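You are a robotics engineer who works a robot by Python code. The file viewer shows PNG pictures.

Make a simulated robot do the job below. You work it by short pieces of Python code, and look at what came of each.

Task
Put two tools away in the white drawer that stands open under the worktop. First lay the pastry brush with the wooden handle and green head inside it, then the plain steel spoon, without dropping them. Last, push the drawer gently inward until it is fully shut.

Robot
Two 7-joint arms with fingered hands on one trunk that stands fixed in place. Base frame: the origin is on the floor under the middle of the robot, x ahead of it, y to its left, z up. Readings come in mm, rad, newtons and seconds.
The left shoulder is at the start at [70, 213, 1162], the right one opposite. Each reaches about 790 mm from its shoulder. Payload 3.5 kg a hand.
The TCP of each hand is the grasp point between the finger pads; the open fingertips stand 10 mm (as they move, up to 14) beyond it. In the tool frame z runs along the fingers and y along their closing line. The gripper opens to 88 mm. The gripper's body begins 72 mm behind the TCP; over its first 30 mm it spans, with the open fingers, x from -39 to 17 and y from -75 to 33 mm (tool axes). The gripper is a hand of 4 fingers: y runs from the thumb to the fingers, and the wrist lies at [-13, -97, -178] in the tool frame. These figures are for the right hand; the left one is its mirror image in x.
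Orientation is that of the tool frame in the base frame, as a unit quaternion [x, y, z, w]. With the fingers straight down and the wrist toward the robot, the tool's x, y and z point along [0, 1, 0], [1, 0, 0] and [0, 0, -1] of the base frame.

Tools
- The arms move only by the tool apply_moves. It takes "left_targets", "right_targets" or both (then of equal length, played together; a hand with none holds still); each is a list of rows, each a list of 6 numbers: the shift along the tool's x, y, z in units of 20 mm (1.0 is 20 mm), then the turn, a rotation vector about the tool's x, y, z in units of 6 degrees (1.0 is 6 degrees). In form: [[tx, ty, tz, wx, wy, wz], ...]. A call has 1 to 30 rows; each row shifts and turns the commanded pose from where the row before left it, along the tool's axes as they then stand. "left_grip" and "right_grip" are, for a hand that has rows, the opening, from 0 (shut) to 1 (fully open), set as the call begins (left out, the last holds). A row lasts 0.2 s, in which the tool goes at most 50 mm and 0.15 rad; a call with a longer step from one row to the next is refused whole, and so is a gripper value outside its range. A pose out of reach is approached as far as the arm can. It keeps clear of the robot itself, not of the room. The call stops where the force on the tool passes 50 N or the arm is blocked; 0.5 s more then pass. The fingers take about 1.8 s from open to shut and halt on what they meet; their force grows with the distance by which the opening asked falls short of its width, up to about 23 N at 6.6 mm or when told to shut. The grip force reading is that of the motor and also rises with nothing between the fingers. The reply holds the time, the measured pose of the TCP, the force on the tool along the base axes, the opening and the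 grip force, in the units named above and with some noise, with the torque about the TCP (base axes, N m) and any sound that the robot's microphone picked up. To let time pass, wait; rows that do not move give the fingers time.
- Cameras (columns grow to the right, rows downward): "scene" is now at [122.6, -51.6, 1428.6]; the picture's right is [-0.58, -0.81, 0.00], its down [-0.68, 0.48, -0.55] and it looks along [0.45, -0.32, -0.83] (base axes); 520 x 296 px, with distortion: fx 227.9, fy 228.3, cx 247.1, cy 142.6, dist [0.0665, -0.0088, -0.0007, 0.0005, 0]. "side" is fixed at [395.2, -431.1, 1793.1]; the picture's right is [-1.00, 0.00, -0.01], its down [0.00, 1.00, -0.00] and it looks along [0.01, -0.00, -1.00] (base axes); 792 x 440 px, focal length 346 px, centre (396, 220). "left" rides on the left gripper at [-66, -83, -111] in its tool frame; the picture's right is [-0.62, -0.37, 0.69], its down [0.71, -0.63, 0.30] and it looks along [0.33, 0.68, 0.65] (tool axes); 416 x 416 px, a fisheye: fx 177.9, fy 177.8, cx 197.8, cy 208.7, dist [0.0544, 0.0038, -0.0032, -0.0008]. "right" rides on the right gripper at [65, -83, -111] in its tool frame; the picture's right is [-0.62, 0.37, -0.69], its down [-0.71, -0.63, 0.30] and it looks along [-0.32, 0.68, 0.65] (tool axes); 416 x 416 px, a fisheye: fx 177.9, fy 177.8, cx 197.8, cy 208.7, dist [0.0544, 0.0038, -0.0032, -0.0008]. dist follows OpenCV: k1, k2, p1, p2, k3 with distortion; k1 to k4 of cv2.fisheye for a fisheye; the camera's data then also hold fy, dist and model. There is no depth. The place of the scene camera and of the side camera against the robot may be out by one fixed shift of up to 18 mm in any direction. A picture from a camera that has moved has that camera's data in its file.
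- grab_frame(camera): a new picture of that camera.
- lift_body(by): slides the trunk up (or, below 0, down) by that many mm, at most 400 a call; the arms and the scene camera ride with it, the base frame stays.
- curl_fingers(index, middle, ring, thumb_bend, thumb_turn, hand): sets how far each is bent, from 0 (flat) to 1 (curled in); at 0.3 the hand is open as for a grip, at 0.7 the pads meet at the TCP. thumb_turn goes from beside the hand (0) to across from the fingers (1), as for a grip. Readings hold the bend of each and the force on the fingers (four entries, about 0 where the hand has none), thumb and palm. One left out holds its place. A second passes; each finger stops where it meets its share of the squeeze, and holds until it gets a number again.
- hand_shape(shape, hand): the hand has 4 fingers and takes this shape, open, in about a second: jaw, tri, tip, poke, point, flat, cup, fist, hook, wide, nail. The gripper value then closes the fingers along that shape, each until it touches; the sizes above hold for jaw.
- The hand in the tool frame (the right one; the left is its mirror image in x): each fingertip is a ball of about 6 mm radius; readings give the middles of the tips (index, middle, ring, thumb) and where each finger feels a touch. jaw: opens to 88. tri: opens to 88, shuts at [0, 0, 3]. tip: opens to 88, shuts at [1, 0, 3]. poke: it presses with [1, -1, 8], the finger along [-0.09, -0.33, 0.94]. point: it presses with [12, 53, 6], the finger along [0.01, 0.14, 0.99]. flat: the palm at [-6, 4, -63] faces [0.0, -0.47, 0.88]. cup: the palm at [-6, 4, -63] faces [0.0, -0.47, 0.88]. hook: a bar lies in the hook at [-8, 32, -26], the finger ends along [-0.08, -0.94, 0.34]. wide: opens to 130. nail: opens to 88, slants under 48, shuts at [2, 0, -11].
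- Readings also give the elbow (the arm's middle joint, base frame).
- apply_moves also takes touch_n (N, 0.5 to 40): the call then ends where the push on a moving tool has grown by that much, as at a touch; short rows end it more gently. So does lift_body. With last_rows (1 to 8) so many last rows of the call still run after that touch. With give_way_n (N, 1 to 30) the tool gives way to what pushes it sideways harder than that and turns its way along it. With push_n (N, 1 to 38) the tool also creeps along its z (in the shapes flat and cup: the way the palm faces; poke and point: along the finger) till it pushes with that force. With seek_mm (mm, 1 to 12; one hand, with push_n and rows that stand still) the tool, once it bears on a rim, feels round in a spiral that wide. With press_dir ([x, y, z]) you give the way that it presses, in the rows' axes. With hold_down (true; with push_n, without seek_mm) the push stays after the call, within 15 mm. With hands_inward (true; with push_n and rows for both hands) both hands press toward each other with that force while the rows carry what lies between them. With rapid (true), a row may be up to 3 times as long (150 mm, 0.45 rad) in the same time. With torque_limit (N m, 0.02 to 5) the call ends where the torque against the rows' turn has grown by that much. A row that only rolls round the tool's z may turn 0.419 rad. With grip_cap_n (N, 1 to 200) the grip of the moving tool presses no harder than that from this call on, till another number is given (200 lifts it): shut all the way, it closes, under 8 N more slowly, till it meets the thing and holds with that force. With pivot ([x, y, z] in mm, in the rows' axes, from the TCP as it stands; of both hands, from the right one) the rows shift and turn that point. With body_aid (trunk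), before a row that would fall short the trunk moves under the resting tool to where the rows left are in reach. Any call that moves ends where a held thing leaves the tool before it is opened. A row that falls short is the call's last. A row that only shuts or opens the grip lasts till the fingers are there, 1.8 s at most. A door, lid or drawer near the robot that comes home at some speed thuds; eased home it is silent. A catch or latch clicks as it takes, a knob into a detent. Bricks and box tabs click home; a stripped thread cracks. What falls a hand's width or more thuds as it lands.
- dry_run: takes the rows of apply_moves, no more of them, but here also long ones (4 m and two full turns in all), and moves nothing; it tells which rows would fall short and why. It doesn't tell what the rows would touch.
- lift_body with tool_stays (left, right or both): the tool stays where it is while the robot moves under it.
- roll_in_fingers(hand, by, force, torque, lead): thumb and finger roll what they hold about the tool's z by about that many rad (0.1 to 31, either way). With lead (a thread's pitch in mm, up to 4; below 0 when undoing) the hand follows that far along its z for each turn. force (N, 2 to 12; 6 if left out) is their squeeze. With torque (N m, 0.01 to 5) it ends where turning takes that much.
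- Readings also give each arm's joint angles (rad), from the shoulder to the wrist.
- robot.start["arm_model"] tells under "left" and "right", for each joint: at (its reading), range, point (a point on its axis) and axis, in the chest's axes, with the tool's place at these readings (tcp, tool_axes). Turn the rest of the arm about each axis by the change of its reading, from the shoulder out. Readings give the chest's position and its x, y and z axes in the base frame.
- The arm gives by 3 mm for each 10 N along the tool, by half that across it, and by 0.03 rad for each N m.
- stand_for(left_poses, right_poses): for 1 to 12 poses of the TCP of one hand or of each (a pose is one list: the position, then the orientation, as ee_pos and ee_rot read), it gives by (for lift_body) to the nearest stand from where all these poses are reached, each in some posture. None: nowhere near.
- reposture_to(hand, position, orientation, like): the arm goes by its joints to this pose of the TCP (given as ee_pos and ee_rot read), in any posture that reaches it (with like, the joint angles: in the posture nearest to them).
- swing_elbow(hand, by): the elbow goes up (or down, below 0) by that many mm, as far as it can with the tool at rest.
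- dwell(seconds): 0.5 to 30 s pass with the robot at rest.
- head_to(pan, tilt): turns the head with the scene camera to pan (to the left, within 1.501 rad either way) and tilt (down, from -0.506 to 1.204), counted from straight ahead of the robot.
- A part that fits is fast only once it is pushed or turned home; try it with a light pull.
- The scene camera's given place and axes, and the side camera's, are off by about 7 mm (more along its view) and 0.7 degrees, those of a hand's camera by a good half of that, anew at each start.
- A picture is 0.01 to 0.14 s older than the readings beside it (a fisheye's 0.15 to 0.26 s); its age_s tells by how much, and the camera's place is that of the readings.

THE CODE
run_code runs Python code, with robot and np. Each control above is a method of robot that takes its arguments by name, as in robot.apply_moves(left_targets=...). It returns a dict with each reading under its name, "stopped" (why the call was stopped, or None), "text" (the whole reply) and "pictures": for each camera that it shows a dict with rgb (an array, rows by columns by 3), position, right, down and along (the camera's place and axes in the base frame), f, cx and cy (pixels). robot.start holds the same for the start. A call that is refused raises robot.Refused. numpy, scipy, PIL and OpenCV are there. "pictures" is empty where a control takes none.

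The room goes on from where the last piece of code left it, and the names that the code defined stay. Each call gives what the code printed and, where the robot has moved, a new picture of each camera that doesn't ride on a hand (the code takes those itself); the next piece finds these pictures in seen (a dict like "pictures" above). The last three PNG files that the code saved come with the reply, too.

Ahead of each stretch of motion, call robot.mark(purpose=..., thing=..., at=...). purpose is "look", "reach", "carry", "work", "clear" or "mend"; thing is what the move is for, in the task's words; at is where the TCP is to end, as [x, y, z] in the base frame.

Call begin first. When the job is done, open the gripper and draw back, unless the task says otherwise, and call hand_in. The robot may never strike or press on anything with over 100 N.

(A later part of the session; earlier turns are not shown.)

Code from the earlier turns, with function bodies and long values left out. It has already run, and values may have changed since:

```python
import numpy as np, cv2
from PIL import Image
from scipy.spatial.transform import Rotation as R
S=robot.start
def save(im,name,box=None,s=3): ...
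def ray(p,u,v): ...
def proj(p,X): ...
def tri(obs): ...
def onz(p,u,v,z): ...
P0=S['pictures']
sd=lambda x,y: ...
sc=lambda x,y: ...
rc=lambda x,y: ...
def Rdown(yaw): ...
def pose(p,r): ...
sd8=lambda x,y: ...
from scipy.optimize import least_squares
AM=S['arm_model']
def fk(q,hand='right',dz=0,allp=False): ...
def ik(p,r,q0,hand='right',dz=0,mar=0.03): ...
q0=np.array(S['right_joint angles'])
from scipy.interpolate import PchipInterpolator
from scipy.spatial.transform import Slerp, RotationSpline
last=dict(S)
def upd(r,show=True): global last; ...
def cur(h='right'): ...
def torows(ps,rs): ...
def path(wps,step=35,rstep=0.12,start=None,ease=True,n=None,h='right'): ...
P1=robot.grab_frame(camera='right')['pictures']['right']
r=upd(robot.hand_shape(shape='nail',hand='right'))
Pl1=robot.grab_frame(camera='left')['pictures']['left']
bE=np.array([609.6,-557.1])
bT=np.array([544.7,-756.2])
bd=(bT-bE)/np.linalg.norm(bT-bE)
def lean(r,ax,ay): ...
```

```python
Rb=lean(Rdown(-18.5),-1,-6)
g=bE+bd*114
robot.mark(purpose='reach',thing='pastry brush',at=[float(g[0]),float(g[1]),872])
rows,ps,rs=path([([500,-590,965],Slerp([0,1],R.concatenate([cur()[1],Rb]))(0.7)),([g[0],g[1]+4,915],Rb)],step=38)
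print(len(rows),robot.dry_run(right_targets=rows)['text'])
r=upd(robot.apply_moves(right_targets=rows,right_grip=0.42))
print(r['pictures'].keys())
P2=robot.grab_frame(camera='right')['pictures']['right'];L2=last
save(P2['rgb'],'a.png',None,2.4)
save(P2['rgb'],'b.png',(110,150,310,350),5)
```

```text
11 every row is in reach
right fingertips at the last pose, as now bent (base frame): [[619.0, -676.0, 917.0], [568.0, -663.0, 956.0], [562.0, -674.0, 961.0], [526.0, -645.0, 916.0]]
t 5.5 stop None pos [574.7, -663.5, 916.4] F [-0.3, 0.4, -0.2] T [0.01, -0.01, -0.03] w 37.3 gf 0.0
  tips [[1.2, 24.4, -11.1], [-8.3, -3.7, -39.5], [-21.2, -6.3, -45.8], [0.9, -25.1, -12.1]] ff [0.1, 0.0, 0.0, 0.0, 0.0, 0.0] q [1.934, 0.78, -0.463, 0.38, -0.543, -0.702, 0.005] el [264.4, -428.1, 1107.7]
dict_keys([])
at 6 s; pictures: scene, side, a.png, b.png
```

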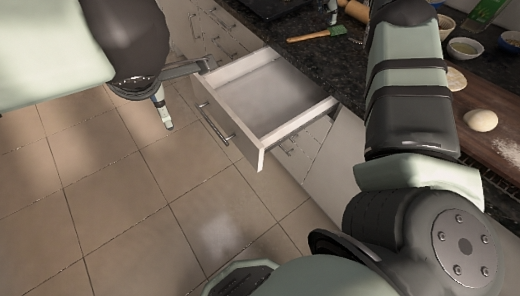

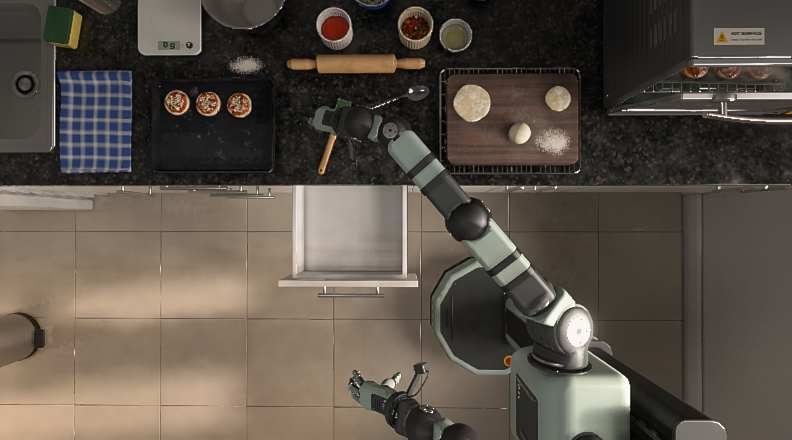

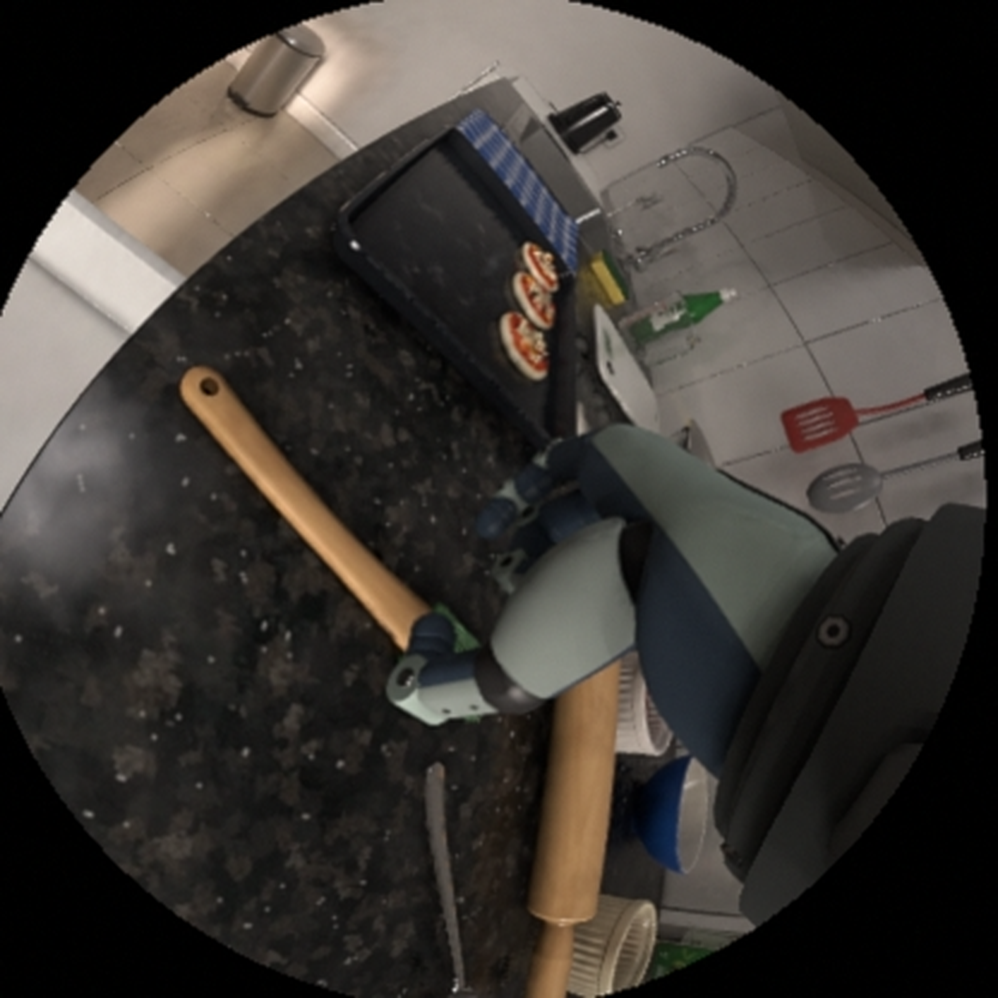

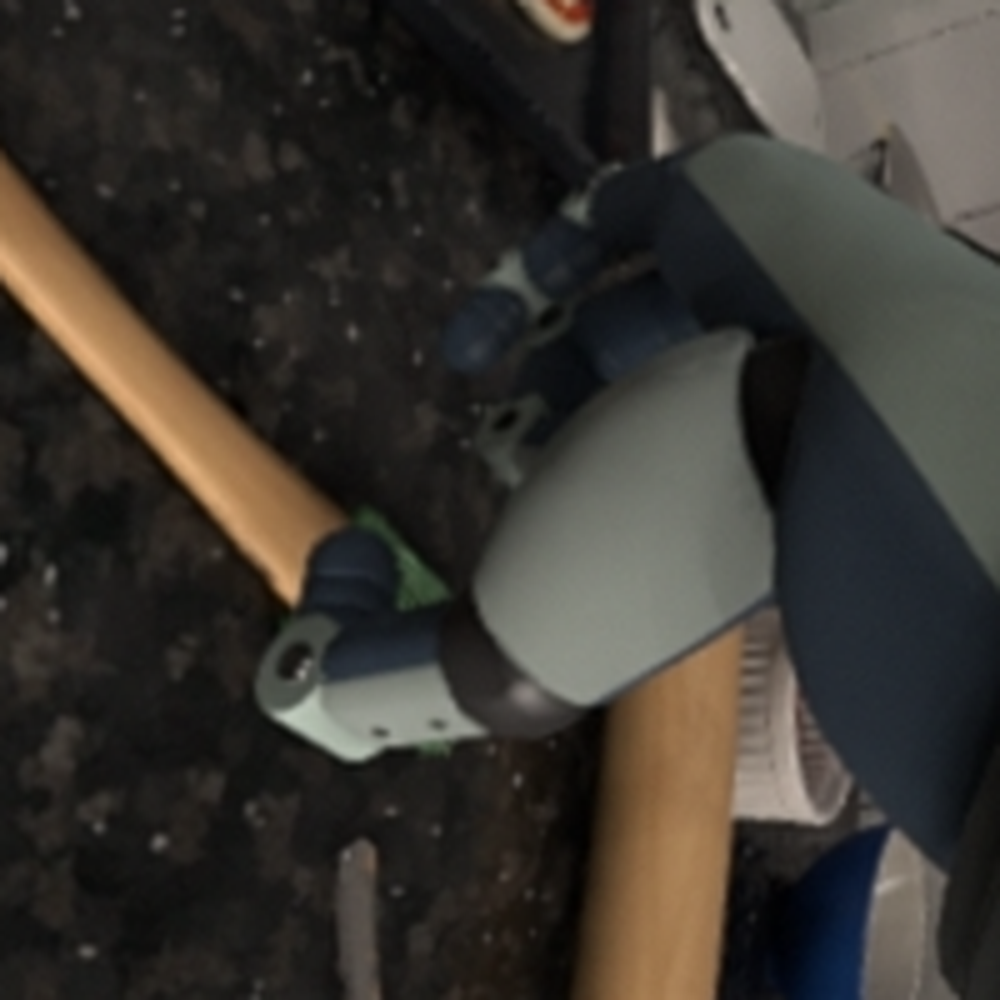

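```python
p,rr=cur()
tips=np.array(last['right_fingertips']);T=p+rr.apply(tips)
print('tips px x5',(proj(P2,T)+.5-[110,150])*5)
h2=lambda x,y:(P2,x/2.4-.5,y/2.4-.5)
h1=lambda x,y:(P1,x/2.4-.5,y/2.4-.5)
print('hole',tri([sd8(128,802),h2(209,386)]))
print('end',tri([sd8(120,835),h2(188,372),rc(483,509)]),tri([h2(188,372),rc(483,509)]),tri([h2(188,372),sc(490,267)]))
print('collar corner +x',tri([sd8(218,382),(P2,110+365/5-.5,150+512/5-.5)]))
print('spoon end',tri([sd8(447,315),h2(437,764)]),tri([sc(712,260),h2(437,764)]))
for z in (870,875,880,885):
    print(z,onz(*h2(209,386),z),onz(*h2(320,525),z),onz(*h2(400,605),z),onz(*h2(437,764),z))
save(P2['rgb'],'a.png',(60,140,220,300),6)
save(seen['scene']['rgb'],'b.png',(260,0,400,70),8)
save(seen['side']['rgb'],'c.png',(295,70,440,185),7)
```

```text
tips px x5 [[491.88049155 340.83796303]
 [610.05151096 462.16094663]
 [687.32597817 522.6927487 ]
 [384.60774061 564.87092911]]
hole (array([ 606.4, -564.8,  882.7]), [3.4, 3.4])
end (array([ 614.3, -554.6,  865.9]), [4.7, 3.1, 1.9]) (array([ 613.5, -552. ,  866.5]), [0.8, 0.8]) (array([ 605.8, -552.4,  885.7]), [3.0, 3.0])
collar corner +x (array([ 586.3, -714.3,  854.6]), [2.7, 2.7])
spoon end (array([ 506.7, -739.5,  849.2]), [0.3, 0.3]) (array([ 506.9, -726.2,  871.4]), [6.6, 6.6])
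870 [ 612.6 -561.6  870. ] [ 588.5 -627.2  870. ] [ 573.8 -676.4  870. ] [ 508.3 -718.3  870. ]
875 [ 609.5 -561.7  875. ] [ 586.2 -625.1  875. ] [ 571.9 -672.7  875. ] [ 508.6 -713.2  875. ]
880 [ 606.3 -561.8  880. ] [ 583.8 -623.   880. ] [ 570.  -668.9  880. ] [ 509.  -708.1  880. ]
885 [ 603.2 -561.9  885. ] [ 581.5 -620.9  885. ] [ 568.2 -665.2  885. ] [ 509.3 -702.9  885. ]
at 6 s; pictures: a.png, b.png, c.png
```

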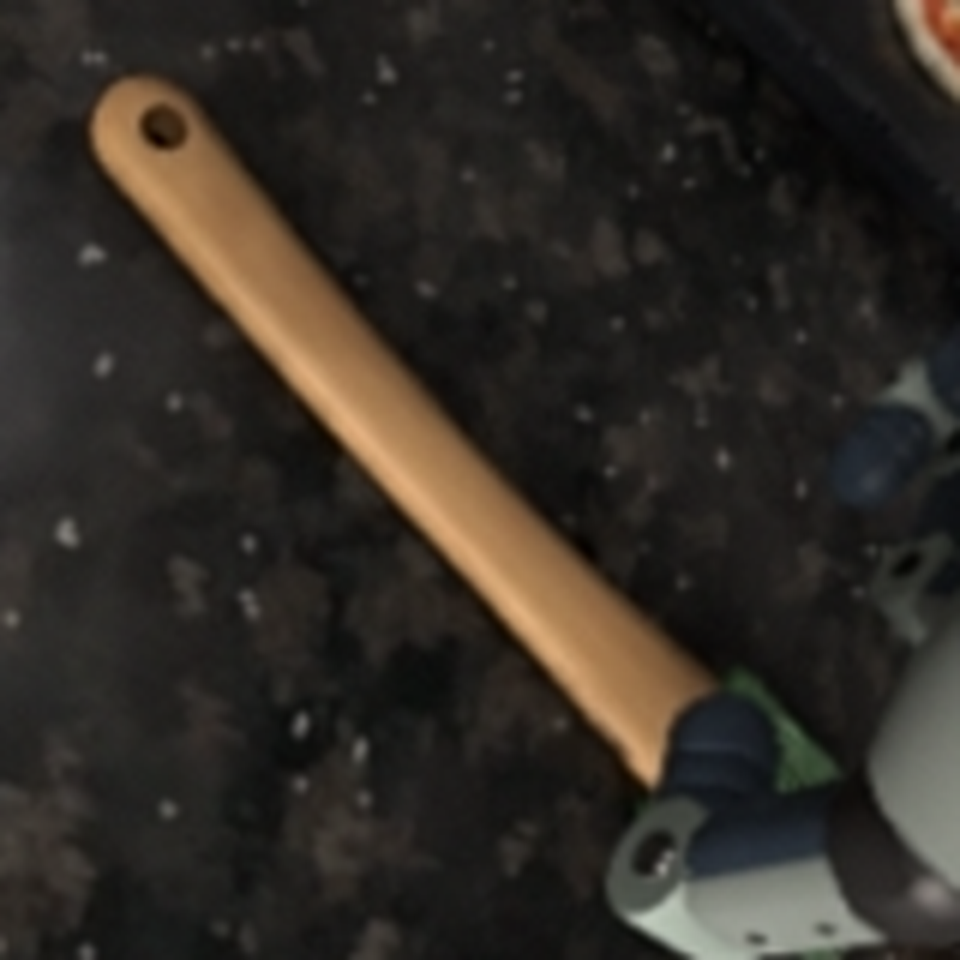

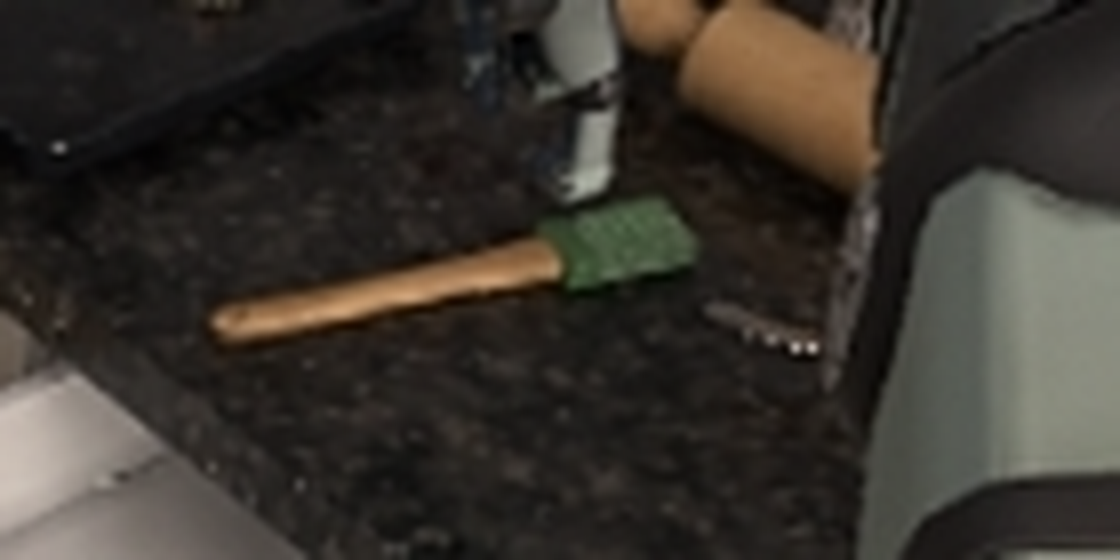

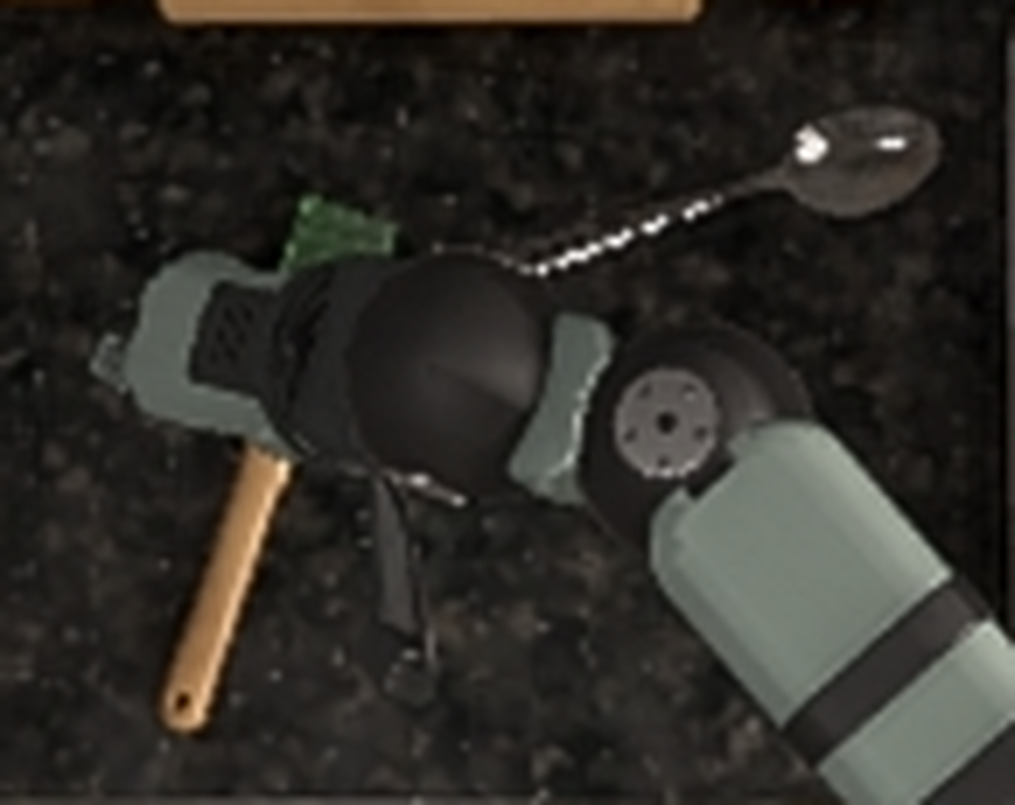

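```python
P2s=dict(seen)
save(P1['rgb'],'a.png',(20,90,300,380),4)
save(Pl1['rgb'],'b.png',(216,0,416,280),4)
save(P2s['scene']['rgb'],'c.png',(180,20,360,190),6)
```

```text
at 6 s; pictures: a.png, b.png, c.png
```

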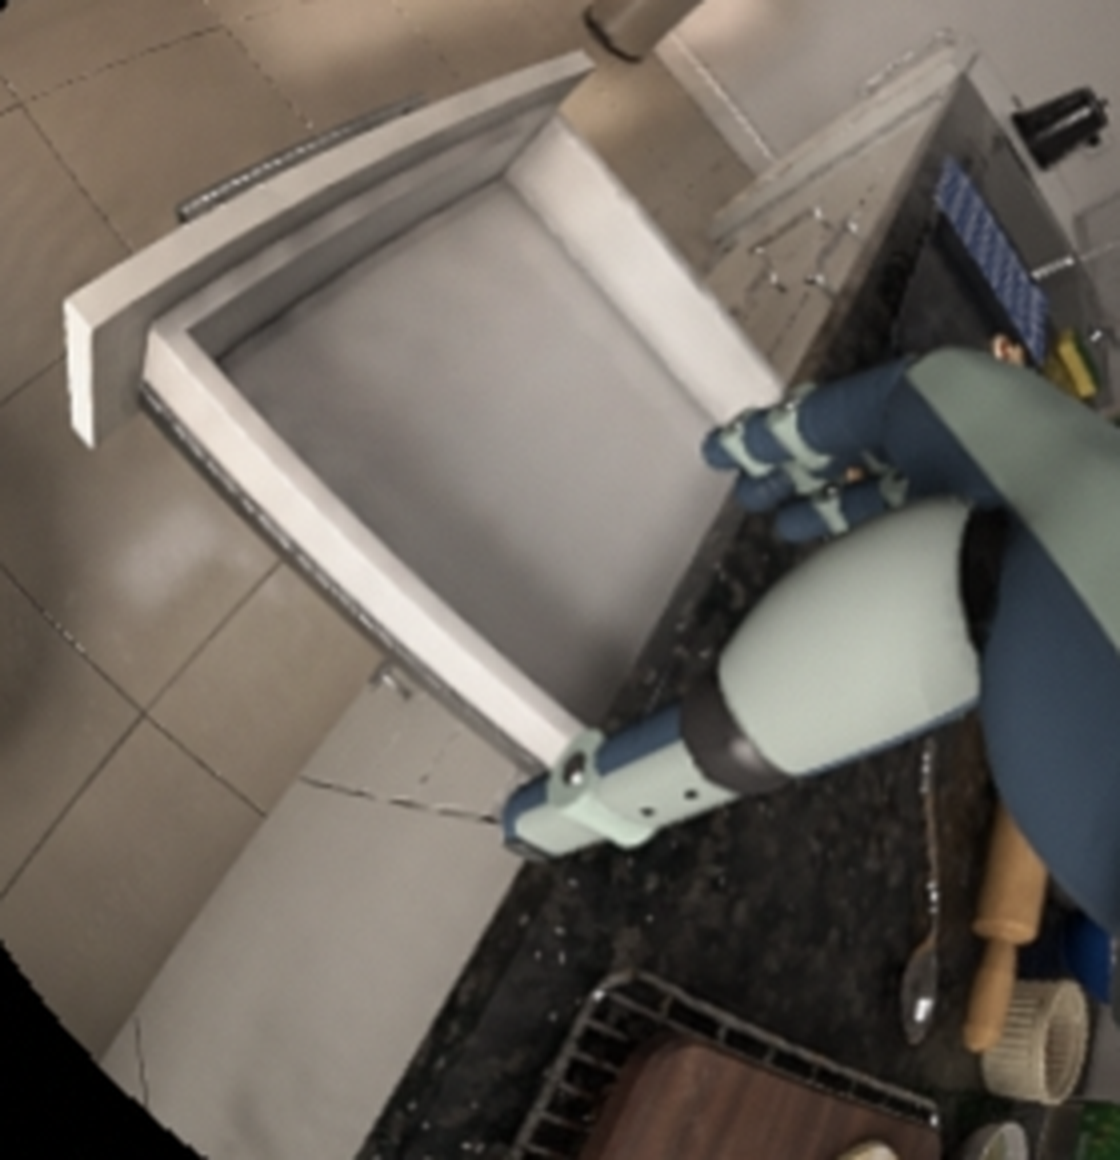

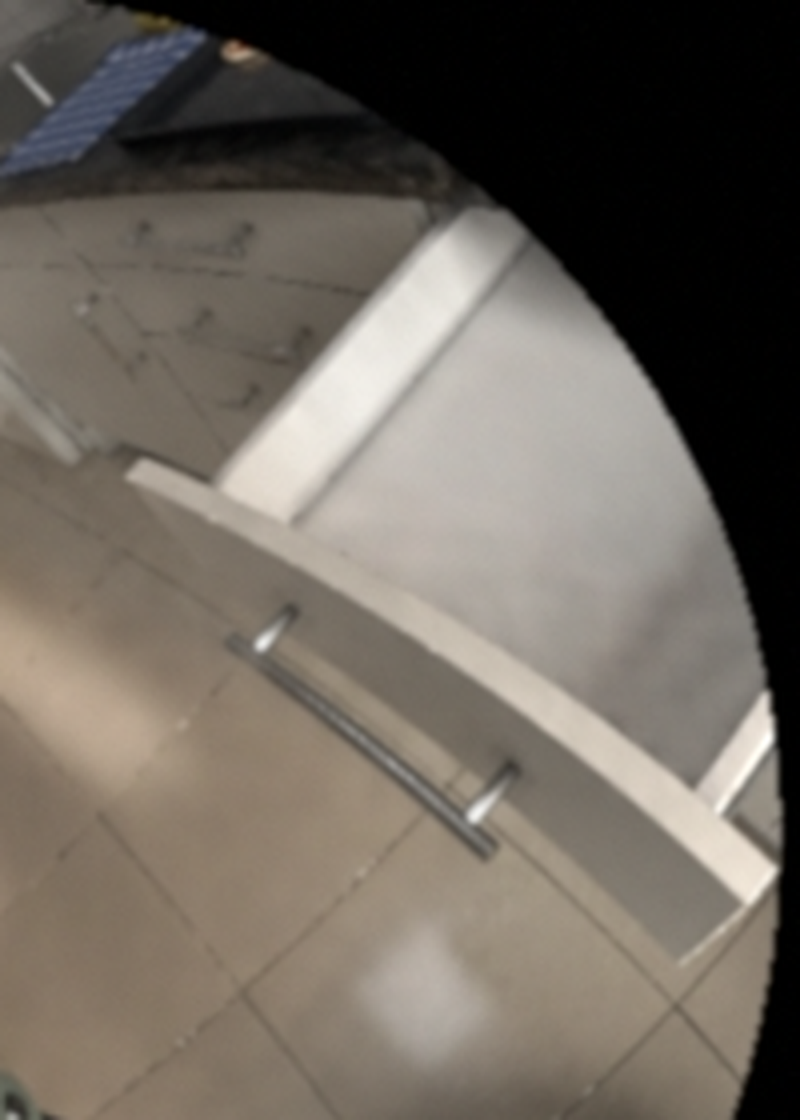

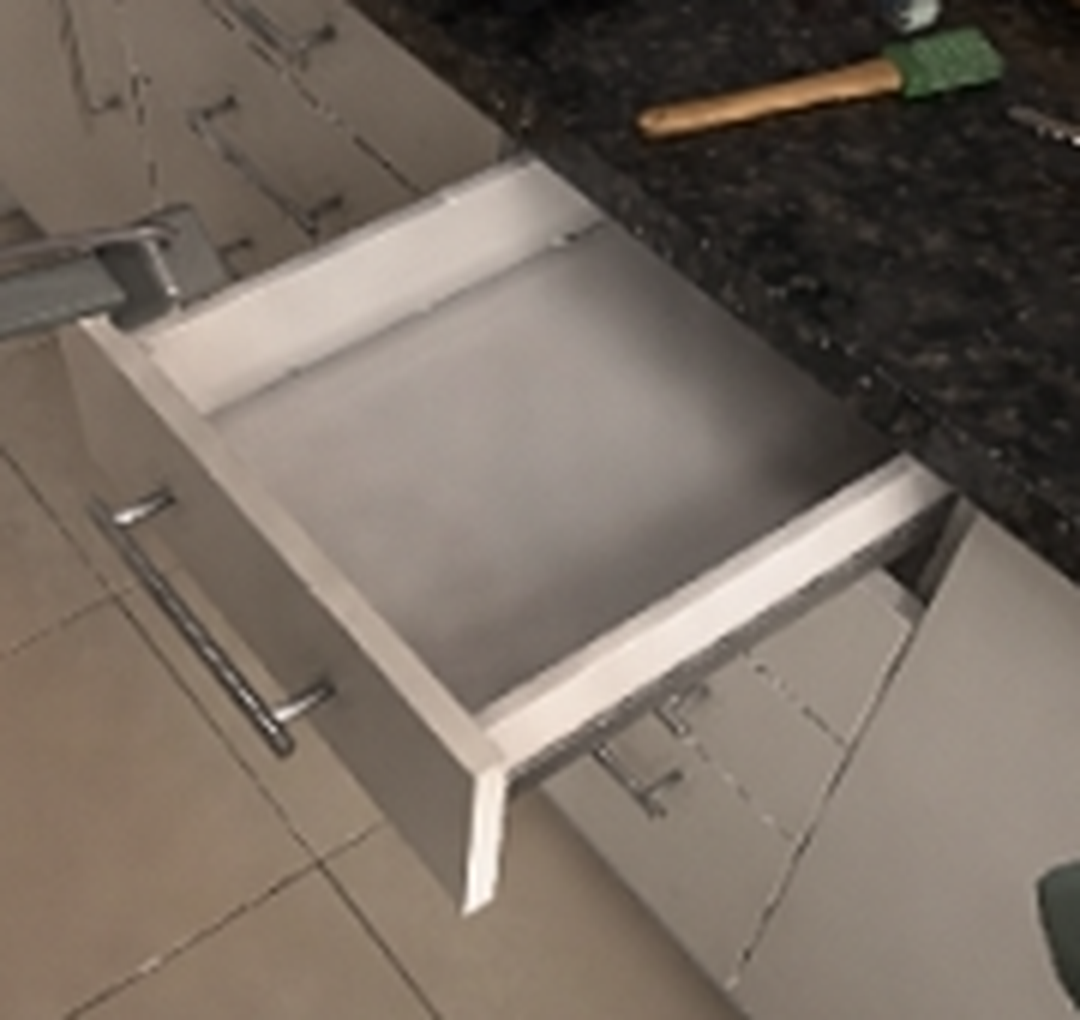

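```python
def mk(cam,p,x0,y0,s): return lambda x,y:(cam,p,x0+x/s-.5,y0+y/s-.5)
SD=mk('side',P0['side'],260,30,4);SD8=mk('side',P0['side'],305,70,8);SD1=mk('side',P0['side'],0,0,1)
SC0=mk('scene',P0['scene'],160,0,4);SC2=mk('scene',P2s['scene'],180,20,6);SC2b=mk('scene',P2s['scene'],260,0,8)
R0=mk('right',P0['right'],20,100,4);R1=mk('right',P1,20,90,4);R2=mk('right',P2,0,0,2.4);R2b=mk('right',P2,60,140,6);R2c=mk('right',P2,110,150,5)
L0=mk('left',P0['left'],0,0,2.4);L1=mk('left',Pl1,216,0,4)
OBS={
'fo-x':[SD(632,1027),SC0(392,668),SC2(476,775),R0(72,363),R1(64,302),L0(933,574),L1(748,906)],
'fi-x':[SD(632,1002),SC0(411,657),SC2(504,763),R0(93,383),R1(91,328),L0(945,558),L1(778,870)],
'fo+x':[SD(75,1025),SC0(137,358),SC2(78,322),R0(512,94),R1(583,52),L0(638,338),L1(124,478)],
'fi+x':[SD(75,1001),SC0(151,351),SC2(104,315),R0(524,104),R1(595,66),L0(645,329),L1(140,458)],
'fbo-x':[SC0(385,741),SC2(464,914),L1(678,964)],
'fbi-x':[SC0(402,732),SC2(491,901),R0(97,461),R1(92,448)],
'h-x':[SD(496,1062),SC0(280,645),SC2(286,750),R0(160,270),R1(182,214),L0(817,541),L1(492,854)],
'h+x':[SD(233,1060),SC0(163,492),SC2(95,500),R0(369,146),L0(689,428),L1(231,638)],
'floorc':[SD(178,963),R0(449,206),R1(503,178)],
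'wallc':[SD(569,982),R0(171,379),R1(187,330)],
'hole':[SD8(128,802),R2b(164,127),SC2b(236,318)],
'collar':[SD8(218,382),R2c(365,512),SC2b(540,222)],
'send':[SD8(445,315),R2(437,764),SC2b(704,309),SC0(710,259)],
'stip':[SD8(997,165),SC0(927,335),R0(786,977),R1(916,1045)],
'pin':[SD(661,134),SC0(970,286),R0(852,987),R1(977,1048)],
'tile':[SD1(421.5,318.5),SC2(320,862),L1(678,1008),L0(915,609)],
'pz1':[SD1(240,105),SC0(493,86),R2(526,345)],
'pz2':[SD1(209,104),SC0(446,48),R2(535,299)],
}
def corr(p,d):
    q=dict(p);A=np.array([p['right'],p['down'],p['along']]).T
    A2=A@R.from_rotvec(d[3:6]).as_matrix()
    q['position']=np.array(p['position'])+A@d[:3];q['right'],q['down'],q['along']=A2.T
    return q
cams=['side','scene','right','left']
def cc(cam,p,x=None):
    x=XB if x is None else x
    i=cams.index(cam);q=corr(p,x[6*i:6*i+6])
    if i<2:q['position']=q['position']+x[24:27]
    return q
def BA(OBS,extra=None):
    names=list(OBS);X0=np.array([tri([o[1:] for o in OBS[n]])[0] for n in names])
    sig=np.r_[[5,5,8],[.009]*3,[5,5,8],[.009]*3,[2.5,2.5,4],[.005]*3,[2.5,2.5,4],[.005]*3,[8]*3]
    def f(x):
        res=list(x[:27]/sig);X=dict(zip(names,x[27:].reshape(-1,3)))
        for n in names:
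            for cam,p,u,v in OBS[n]:
                res+=list((proj(cc(cam,p,x),X[n])[0]-[u,v])/0.6)
        res+=[X['fo-x'][2]-X['fo+x'][2],X['fi-x'][2]-X['fi+x'][2],X['fi-x'][2]-X['fo-x'][2],X['h-x'][2]-X['h+x'][2],X['tile'][2]/3,X['pz1'][2]-X['pz2'][2],(X['hole'][2]-X['collar'][2]+1)/3,(X['hole'][2]-X['send'][2]-3)/4,(X['stip'][2]-X['send'][2]-3)/4]
        if extra: res+=extra(x,X)
        return np.array(res)
    s=least_squares(f,np.r_[np.zeros(27),X0.ravel()],loss='soft_l1',x_scale=np.r_[sig,np.ones(X0.size)*3])
    X=dict(zip(names,s.x[27:].reshape(-1,3)))
    for n in names: print(n,X[n].round(1),[round(float(np.linalg.norm(proj(cc(c,p,s.x),X[n])[0]-[u,v])),1) for c,p,u,v in OBS[n]])
    print((s.x[:27]/sig).round(1))
    return s.x[:27],X
XB,XP=BA(OBS)
print((proj(cc('right',P2),T)+.5-[110,150])*5)
```

```text
fo-x [ 356.  -242.5  815.3] [0.2, 0.3, 0.7, 0.3, 0.9, 0.3, 0.6]
fi-x [ 356.3 -258.8  815.5] [0.6, 0.5, 0.6, 1.1, 0.2, 0.3, 0.4]
fo+x [ 750.2 -244.5  815.2] [0.4, 0.8, 7.5, 0.2, 0.2, 0.6, 0.9]
fi+x [ 750.2 -259.9  815.7] [0.2, 0.9, 8.3, 0.7, 0.2, 0.3, 0.4]
fbo-x [ 356.5 -240.9  681.6] [0.1, 0.3, 0.1]
fbi-x [ 355.6 -257.9  680.3] [0.2, 0.3, 0.5, 0.0]
h-x [ 455.4 -202.9  747.7] [0.4, 0.2, 0.1, 0.5, 0.0, 0.3, 0.3]
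h+x [ 655.  -204.4  747.8] [0.3, 0.6, 0.9, 0.2, 0.5, 0.5]
floorc [ 706.8 -274.7  712.6] [0.4, 0.5, 0.3]
wallc [ 401.  -271.8  782.2] [0.8, 0.8, 0.1]
hole [ 618.4 -564.   862.8] [0.1, 0.1, 0.3]
collar [ 586.4 -705.4  864.3] [0.5, 0.3, 0.7]
send [ 510.3 -728.4  859.5] [0.6, 0.5, 1.0, 1.3]
stip [ 325.4 -775.2  870.8] [0.7, 0.3, 0.8, 0.5]
pin [ 338.4 -843.6  876.9] [0.1, 0.4, 0.4, 0.6]
tile [ 350.3 -204.1  789.1] [20.0, 15.2, 0.1, 7.2]
pz1 [ 839.2 -741.4  863.8] [0.4, 0.2, 0.3]
pz2 [ 925.  -744.8  864. ] [0.6, 0.5, 0.3]
[-0.2  0.1  0.   0.5 -0.8  0.2 -0.1  0.6 -0.  -0.6 -0.3  0.5  0.4 -0.4
  1.  -0.6 -0.9  0.2  0.5  1.2  1.4 -2.6 -0.4  2.8 -0.1  1.3 -0.5]
[[491.17393917 344.71471948]
 [611.87317531 471.49557809]
 [691.46983826 533.72809219]
 [379.61226765 576.82612178]]
at 6 s; pictures: none, as the robot has not moved
```

```python
OBS['fo+x'].pop(2);OBS['fi+x'].pop(2)
OBS['tile']=[SC2(320,862),L1(678,1008),L0(915,609),SD1(333.5,318.5)]
print(tri([o[1:] for o in OBS['tile'][:3]]), [onz(*o[1:],0) for o in OBS['tile']])
OBS['tile']=[SC2(320,862),SD1(333.5,318.5)]
print([onz(*o[1:],0) for o in [R0(144,677),R1(146,714),SD1(421.5,231),SD1(333.5,231),SD1(421.5,318.5),L1(245,993)]])
```

```text
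(array([ 355. , -198.6,  842.7]), [22.7, 3.4, 19.6]) [array([ 757.5, -388.5,    0. ]), array([ 294.8, -382.4,    0. ]), array([ 299.7, -383.4,    0. ]), array([748.2,  69.4,   0. ])]
[array([ 294.4, -374.4,    0. ]), array([ 294.5, -375.9,    0. ]), array([ 291.8, -384.8,    0. ]), array([ 748.6, -384.6,    0. ]), array([291.9,  67.6,   0. ]), array([752.5,  65.1,   0. ])]
at 6 s; pictures: none, as the robot has not moved
```

```python
OBS['tile']=[SD1(421.5,231.5),R0(144,677),R1(146,714),L1(678,1008),L0(915,609)]
OBS['tile2']=[SD1(333.8,231.5),SC2(320,862)]
XB,XP=BA(OBS,lambda x,X:[X['tile2'][2]/3])
c2=cc('right',P2)
print((proj(c2,T)+.5-[110,150])*5)
zt=XP['hole'][2]
for pt in [(164,127),(400,440),(560,615),(660,715)]:
    print(onz(c2,*R2b(*pt)[2:],zt-3))
cs=cc('side',P0['side'])
for n,(x,y) in {'b end':(128,838),'b neck':(265,405),'b tip':(323,240),'b mid':(212,570),'s end':(445,315),'s neck':(815,203),'s tip':(997,165),'edge':(500,912)}.items():
    print(n,onz(cs,*SD8(x,y)[2:],zt-3))
```

```text
fo-x [ 355.9 -245.3  825. ] [0.1, 0.5, 0.5, 0.4, 1.2, 0.5, 0.7]
fi-x [ 356.1 -261.6  825.2] [0.4, 0.5, 0.8, 1.3, 0.1, 0.4, 0.4]
fo+x [ 747.  -246.7  825. ] [0.3, 0.2, 0.2, 0.4, 0.8, 0.9]
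fi+x [ 747.3 -262.   825.3] [0.3, 0.2, 0.7, 0.5, 0.5, 0.3]
fbo-x [ 357.1 -245.2  690.8] [0.1, 0.1, 0.0]
fbi-x [ 355.4 -260.7  691.9] [0.2, 0.3, 0.6, 0.1]
h-x [ 453.7 -206.4  758.8] [0.1, 0.1, 0.2, 0.4, 0.1, 0.9, 0.3]
h+x [ 651.2 -207.7  759. ] [0.1, 0.4, 0.5, 0.2, 0.2, 0.2]
floorc [ 702.8 -276.7  723.8] [0.5, 0.7, 0.4]
wallc [ 400.1 -274.3  792.2] [1.0, 0.8, 0.1]
hole [ 617.9 -564.8  869.4] [0.2, 0.2, 0.6]
collar [ 586.2 -705.5  870.9] [0.3, 0.2, 0.6]
send [ 510.5 -728.8  865.7] [0.5, 0.4, 1.1, 1.1]
stip [ 326.4 -775.9  876.9] [0.6, 0.3, 0.8, 0.7]
pin [ 339.3 -844.1  883.2] [0.1, 0.5, 0.4, 0.7]
tile [ 2.947e+02 -3.748e+02 -2.000e-01] [0.4, 0.2, 0.2, 0.8, 0.2]
pz1 [ 834.8 -739.4  872.4] [0.3, 0.2, 0.3]
pz2 [ 919.2 -742.6  872.7] [0.4, 0.4, 0.3]
tile2 [ 7.516e+02 -3.757e+02 -2.000e-01] [0.1, 0.1]
[-0.8 -0.2 -0.4 -0.1  0.2  0.  -0.3  0.9  0.  -0.5  0.   0.3  2.3 -0.7
  0.2 -0.3 -0.6  0.3  0.6  1.1  0.1 -1.7 -0.7  0.4  0.6  0.6 -0.3]
[[462.70278062 349.89914716]
 [573.95796495 474.95643101]
 [652.57226254 536.25341602]
 [347.61370754 576.64410464]]
[ 620.  -564.7  866.4]
[ 596.  -624.3  866.4]
[ 582.1 -664.4  866.4]
[ 573.  -691.8  866.4]
b end [ 618.2 -553.5  866.4]
b neck [ 572.1 -699.1  866.4]
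b tip [ 552.6 -754.5  866.4]
b mid [ 590.  -643.6  866.4]
s end [ 511.5 -729.1  866.4]
s neck [ 387.2 -766.2  866.4]
s tip [ 326.2 -778.6  866.4]
edge [ 493.  -528.4  866.4]
at 6 s; pictures: none, as the robot has not moved
```

```python
Rb=lean(Rdown(-18),-1,-8)
G=np.array([583.,-662.,861.])
# want the midpoint of the tips (tool [1,0,-8]) over G
zt_=Rb.apply([0,0,1]);tc=G-Rb.apply([1,0,-6])
pre=tc-zt_*0+[0,0,16]
rows,ps,rs=path([(pre+[0,0,18],Rb),(pre,Rb)],step=16)
rows2,_,_=path([(tc+[0,0,-10],Rb)],step=3,start=(pre,Rb),ease=False)
print(tc,len(rows),len(rows2),robot.dry_run(right_targets=rows+rows2)['text'])
```

```text
[ 582.5340714  -663.76780726  855.19846848] 5 9 every row is in reach
right fingertips at the last pose, as now bent (base frame): [[604.0, -666.0, 857.0], [577.0, -662.0, 886.0], [570.0, -673.0, 895.0], [558.0, -651.0, 857.0]]
at 6 s; pictures: scene, side
```

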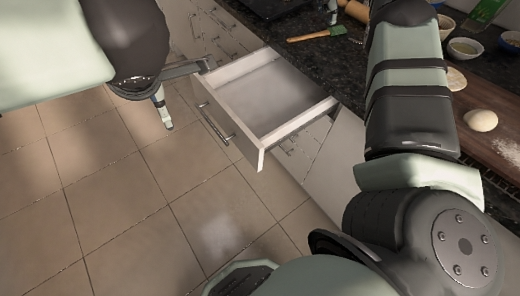

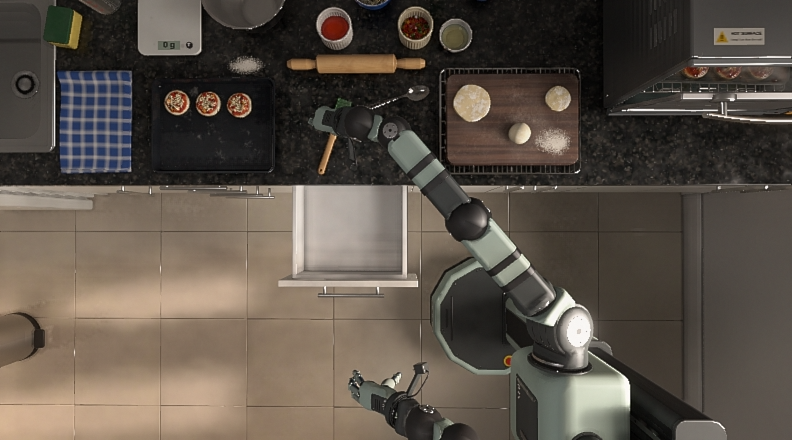

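```python
robot.mark(purpose='reach',thing='pastry brush',at=[float(x) for x in tc])
r=upd(robot.apply_moves(right_targets=rows))
P3=robot.grab_frame(camera='right')['pictures']['right'];L3=last
c3=cc('right',P3)
def overlay(p,pts,name,box,s,lines=()):
    im=np.array(Image.fromarray(p['rgb'][box[1]:box[3],box[0]:box[2]]).resize((int((box[2]-box[0])*s),int((box[3]-box[1])*s)),Image.LANCZOS))
    if len(pts):
        for u in (proj(p,pts)+.5-box[:2])*s: cv2.circle(im,(int(u[0]),int(u[1])),4,(255,0,0),-1)
    for ln in lines:
        U=(proj(p,np.linspace(ln[0],ln[1],20))+.5-box[:2])*s
        cv2.polylines(im,[U.astype(np.int32)],False,(0,255,255),1)
    Image.fromarray(im).save(name)
p,rr=cur();T=p+rr.apply(np.array(last['right_fingertips']))
print(T.round(1))
overlay(c3,T[[0,3]],'a.png',np.array([90,130,290,330]),5,[([620,-564.7,866.4],[573,-691.8,866.4])])
```

```text
t 7.1 stop None pos [583.8, -663.9, 871.9] F [-0.6, -0.3, -0.1] T [0.0, 0.02, -0.02] w 37.3 gf 0.0
  tips [[1.2, 24.4, -11.1], [-8.3, -3.7, -39.5], [-21.2, -6.3, -45.8], [0.9, -25.1, -12.1]] ff [0.0, 0.1, 0.1, 0.0, 0.0, 0.0] q [1.794, 0.78, -0.358, 0.342, -0.466, -0.648, -0.072] el [273.1, -426.8, 1078.3]
[[ 607.7 -668.5  883.2]
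 [ 578.6 -665.1  912.1]
 [ 572.4 -675.6  920.1]
 [ 560.4 -653.9  883.2]]
at 7 s; pictures: scene, side, a.png
```

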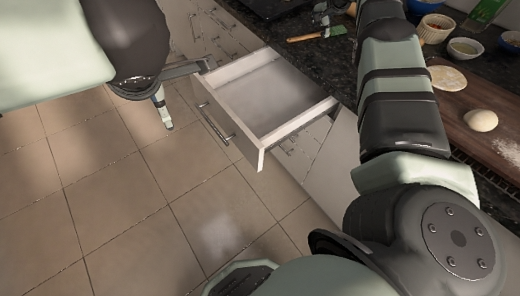

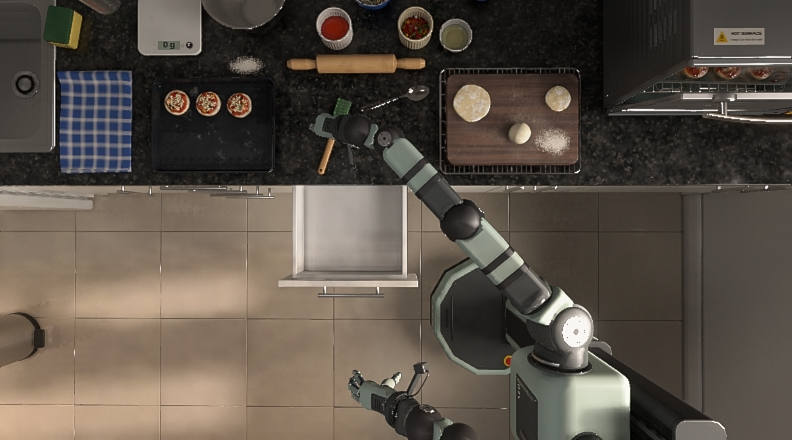

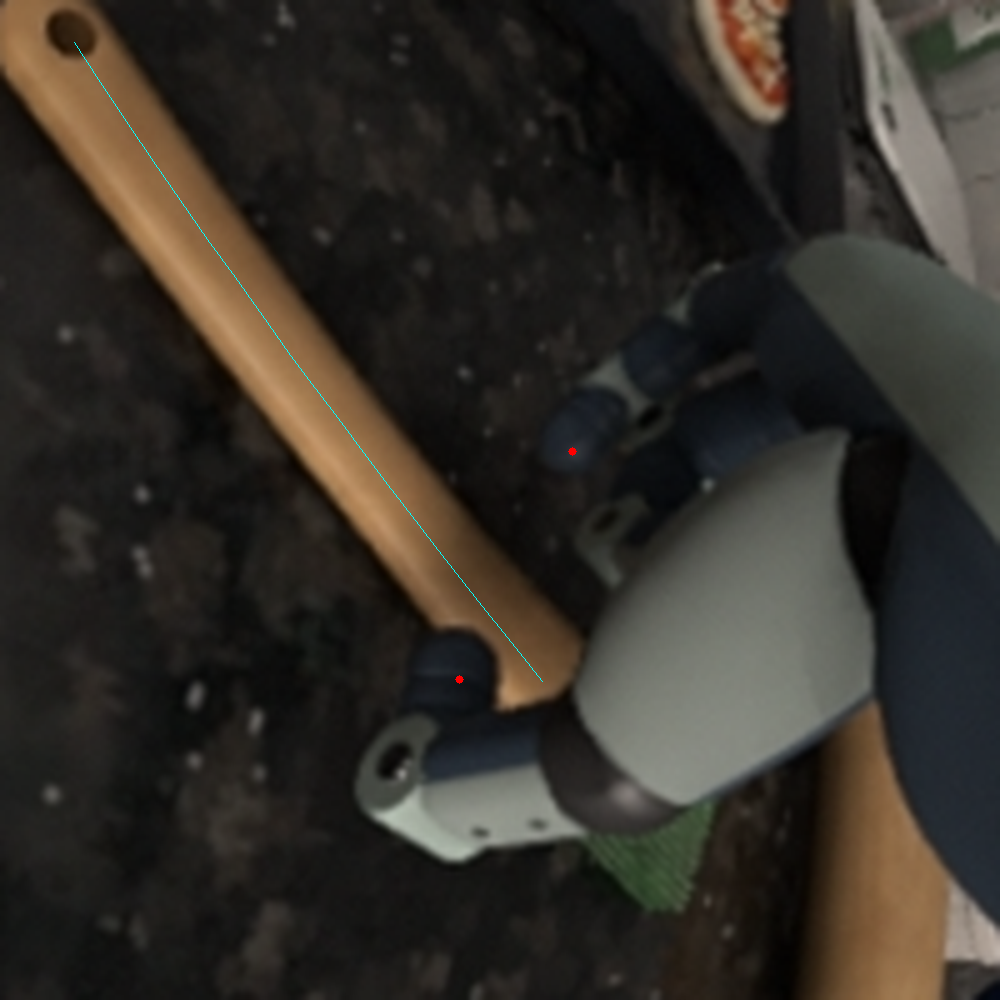

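```python
p,rr=cur()
rows2,_,_=path([(np.array([p[0]-0.8,p[1],tc[2]-10]),rr)],step=3,ease=False)
r=upd(robot.apply_moves(right_targets=rows2,touch_n=2.5))
print(r['text'])
P4=robot.grab_frame(camera='right')['pictures']['right'];L4=last
c4=cc('right',P4)
p,rr=cur();T=p+rr.apply(np.array(last['right_fingertips']))
print(T.round(1))
overlay(c4,T[[0,3]],'a.png',np.array([90,130,290,330]),5,[([620,-564.7,866.4],[573,-691.8,866.4])])
```

```text
t 9.0 stop stopped in row 7 (right hand): the force on the tool changed by as much as was asked; the commanded pose now lies on the row's line, as far along as the tool got pos [582.7, -664.6, 856.0] F [-0.1, -0.4, 2.7] T [0.01, -0.05, -0.02] w 37.6 gf 0.1
  tips [[1.2, 24.4, -11.1], [-8.3, -3.7, -39.5], [-21.2, -6.3, -45.8], [0.9, -25.1, -12.1]] ff [2.1, 0.0, 0.0, 0.0, 0.0, 0.0] q [1.747, 0.784, -0.326, 0.332, -0.454, -0.625, -0.08] el [275.5, -431.1, 1072.9]
clock: 9.0
left_ee_pos: [457.6, -79.7, 1000.8]
left_ee_rot: [0.707, 0.707, 0.0, -0.001]
left_ft_force: [-0.7, -0.2, 0.4]
left_ft_torque: [-0.01, 0.02, -0.01]
left_grip_width: 87.4
left_gripper_force: 0.1
left_shape: jaw
left_bend: [0.3, 0.3, 0.3, 0.3, 0.97]
left_finger forces: [0.0, 0.0, 0.0, 0.2, 0.1, 0.1]
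left_fingertips: [[-5.5, 49.2, 2.5], [8.8, 49.8, 3.4], [23.4, 50.1, -0.1], [0.6, -48.8, 1.6]]
left_joint angles: [2.456, -0.119, 1.267, 1.653, 1.22, -0.208, 0.202]
left_elbow: [261.7, 150.8, 1279.7]
right_ee_pos: [582.7, -664.6, 856.0]
right_ee_rot: [0.805, 0.589, -0.05, 0.049]
right_ft_force: [-0.1, -0.4, 2.7]
right_ft_torque: [0.01, -0.05, -0.02]
right_grip_width: 37.6
right_gripper_force: 0.1
right_shape: nail
right_bend: [0.62, 0.93, 0.95, 0.41, 1.0]
right_finger forces: [2.1, 0.0, 0.0, 0.0, 0.0, 0.0]
right_fingertips: [[1.2, 24.4, -11.1], [-8.3, -3.7, -39.5], [-21.2, -6.3, -45.8], [0.9, -25.1, -12.1]]
right_touch: [[4.0, 22.1, -3.8], -, -, -]
right_joint angles: [1.747, 0.784, -0.326, 0.332, -0.454, -0.625, -0.08]
right_elbow: [275.5, -431.1, 1072.9]
right joints allow a turn about the tool's z of: [1.047, 0.0]
trunk travel left (down, up): [-625.0, 215.0]
chest position: [2.4, -2.3, 1062.0]
chest axes: [[1.0, 0.0, -0.0027], [0.0, 1.0, 0.0021], [0.0027, -0.0021, 1.0]]
head pan, tilt: [-0.618, 0.986]
stopped in row 7 (right hand): the force on the tool changed by as much as was asked; the commanded pose now lies on the row's line, as far along as the tool got
[[ 606.6 -669.3  867.3]
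 [ 577.6 -665.9  896.2]
 [ 571.4 -676.4  904.2]
 [ 559.3 -654.5  867.4]]
at 9 s; pictures: scene, side, a.png
```

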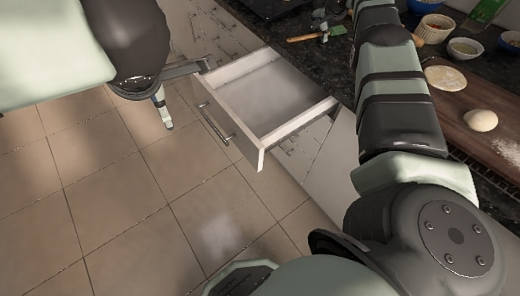

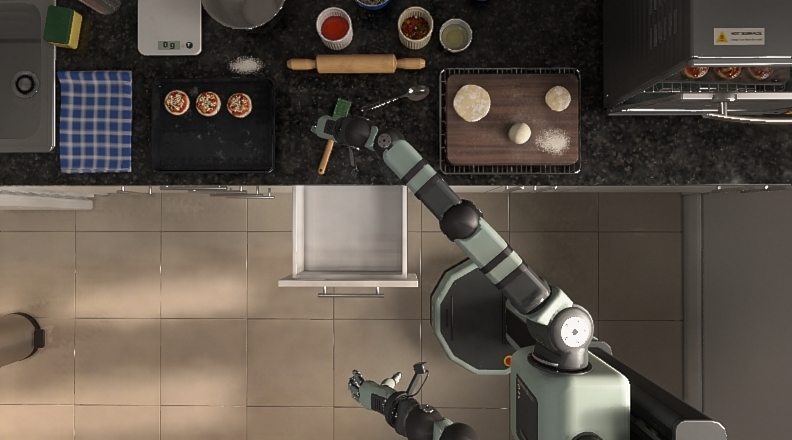

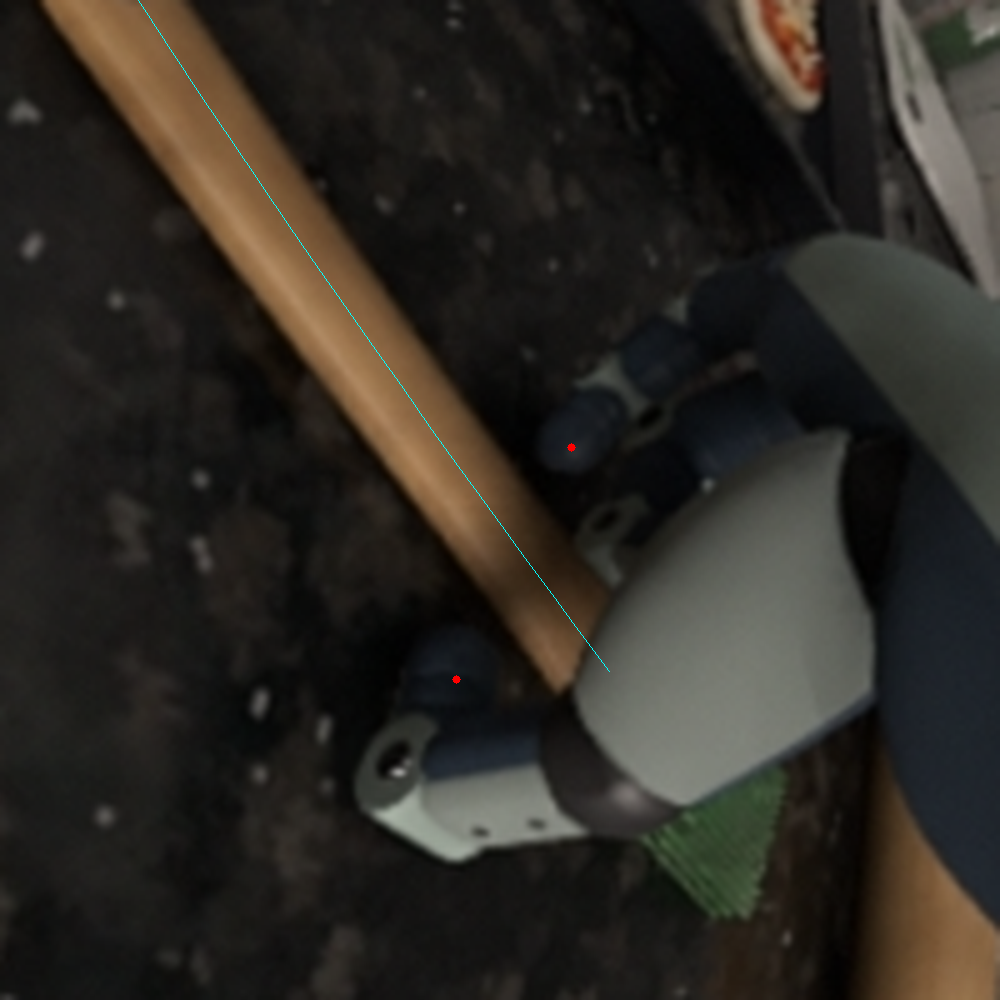

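```python
robot.mark(purpose='reach',thing='pastry brush',at=[582.7,-664.6,856.0])
r=upd(robot.apply_moves(right_targets=[[0]*6],right_grip=0,grip_cap_n=12,push_n=3))
print([l for l in r['text'].split('\n') if l.startswith('right_touch') or 'sound' in l])
P5=robot.grab_frame(camera='right')['pictures']['right'];L5=last
p,rr=cur();T=p+rr.apply(np.array(last['right_fingertips']))
print(T.round(1))
overlay(cc('right',P5),T[[0,3]],'a.png',np.array([90,130,290,330]),5,[([620,-564.7,866.4],[573,-691.8,866.4])])
```

```text
t 9.7 stop None pos [582.2, -664.4, 855.9] F [0.9, 0.3, 1.0] T [-0.01, -0.03, 0.01] w 28.3 gf 0.0
  tips [[2.5, 17.8, -10.7], [-8.3, -3.7, -39.5], [-21.2, -6.3, -45.8], [0.8, -21.0, -11.3]] ff [1.1, 0.0, 0.1, 0.0, 0.0, 0.1] q [1.758, 0.782, -0.349, 0.346, -0.466, -0.613, -0.068] el [272.7, -427.9, 1075.2]
['right_touch: [[5.3, 14.7, -5.2], -, -, -]']
[[ 600.2 -665.9  866.5]
 [ 577.1 -665.7  896.1]
 [ 570.9 -676.2  904.1]
 [ 562.7 -655.8  866.6]]
at 10 s; pictures: scene, side, a.png
```

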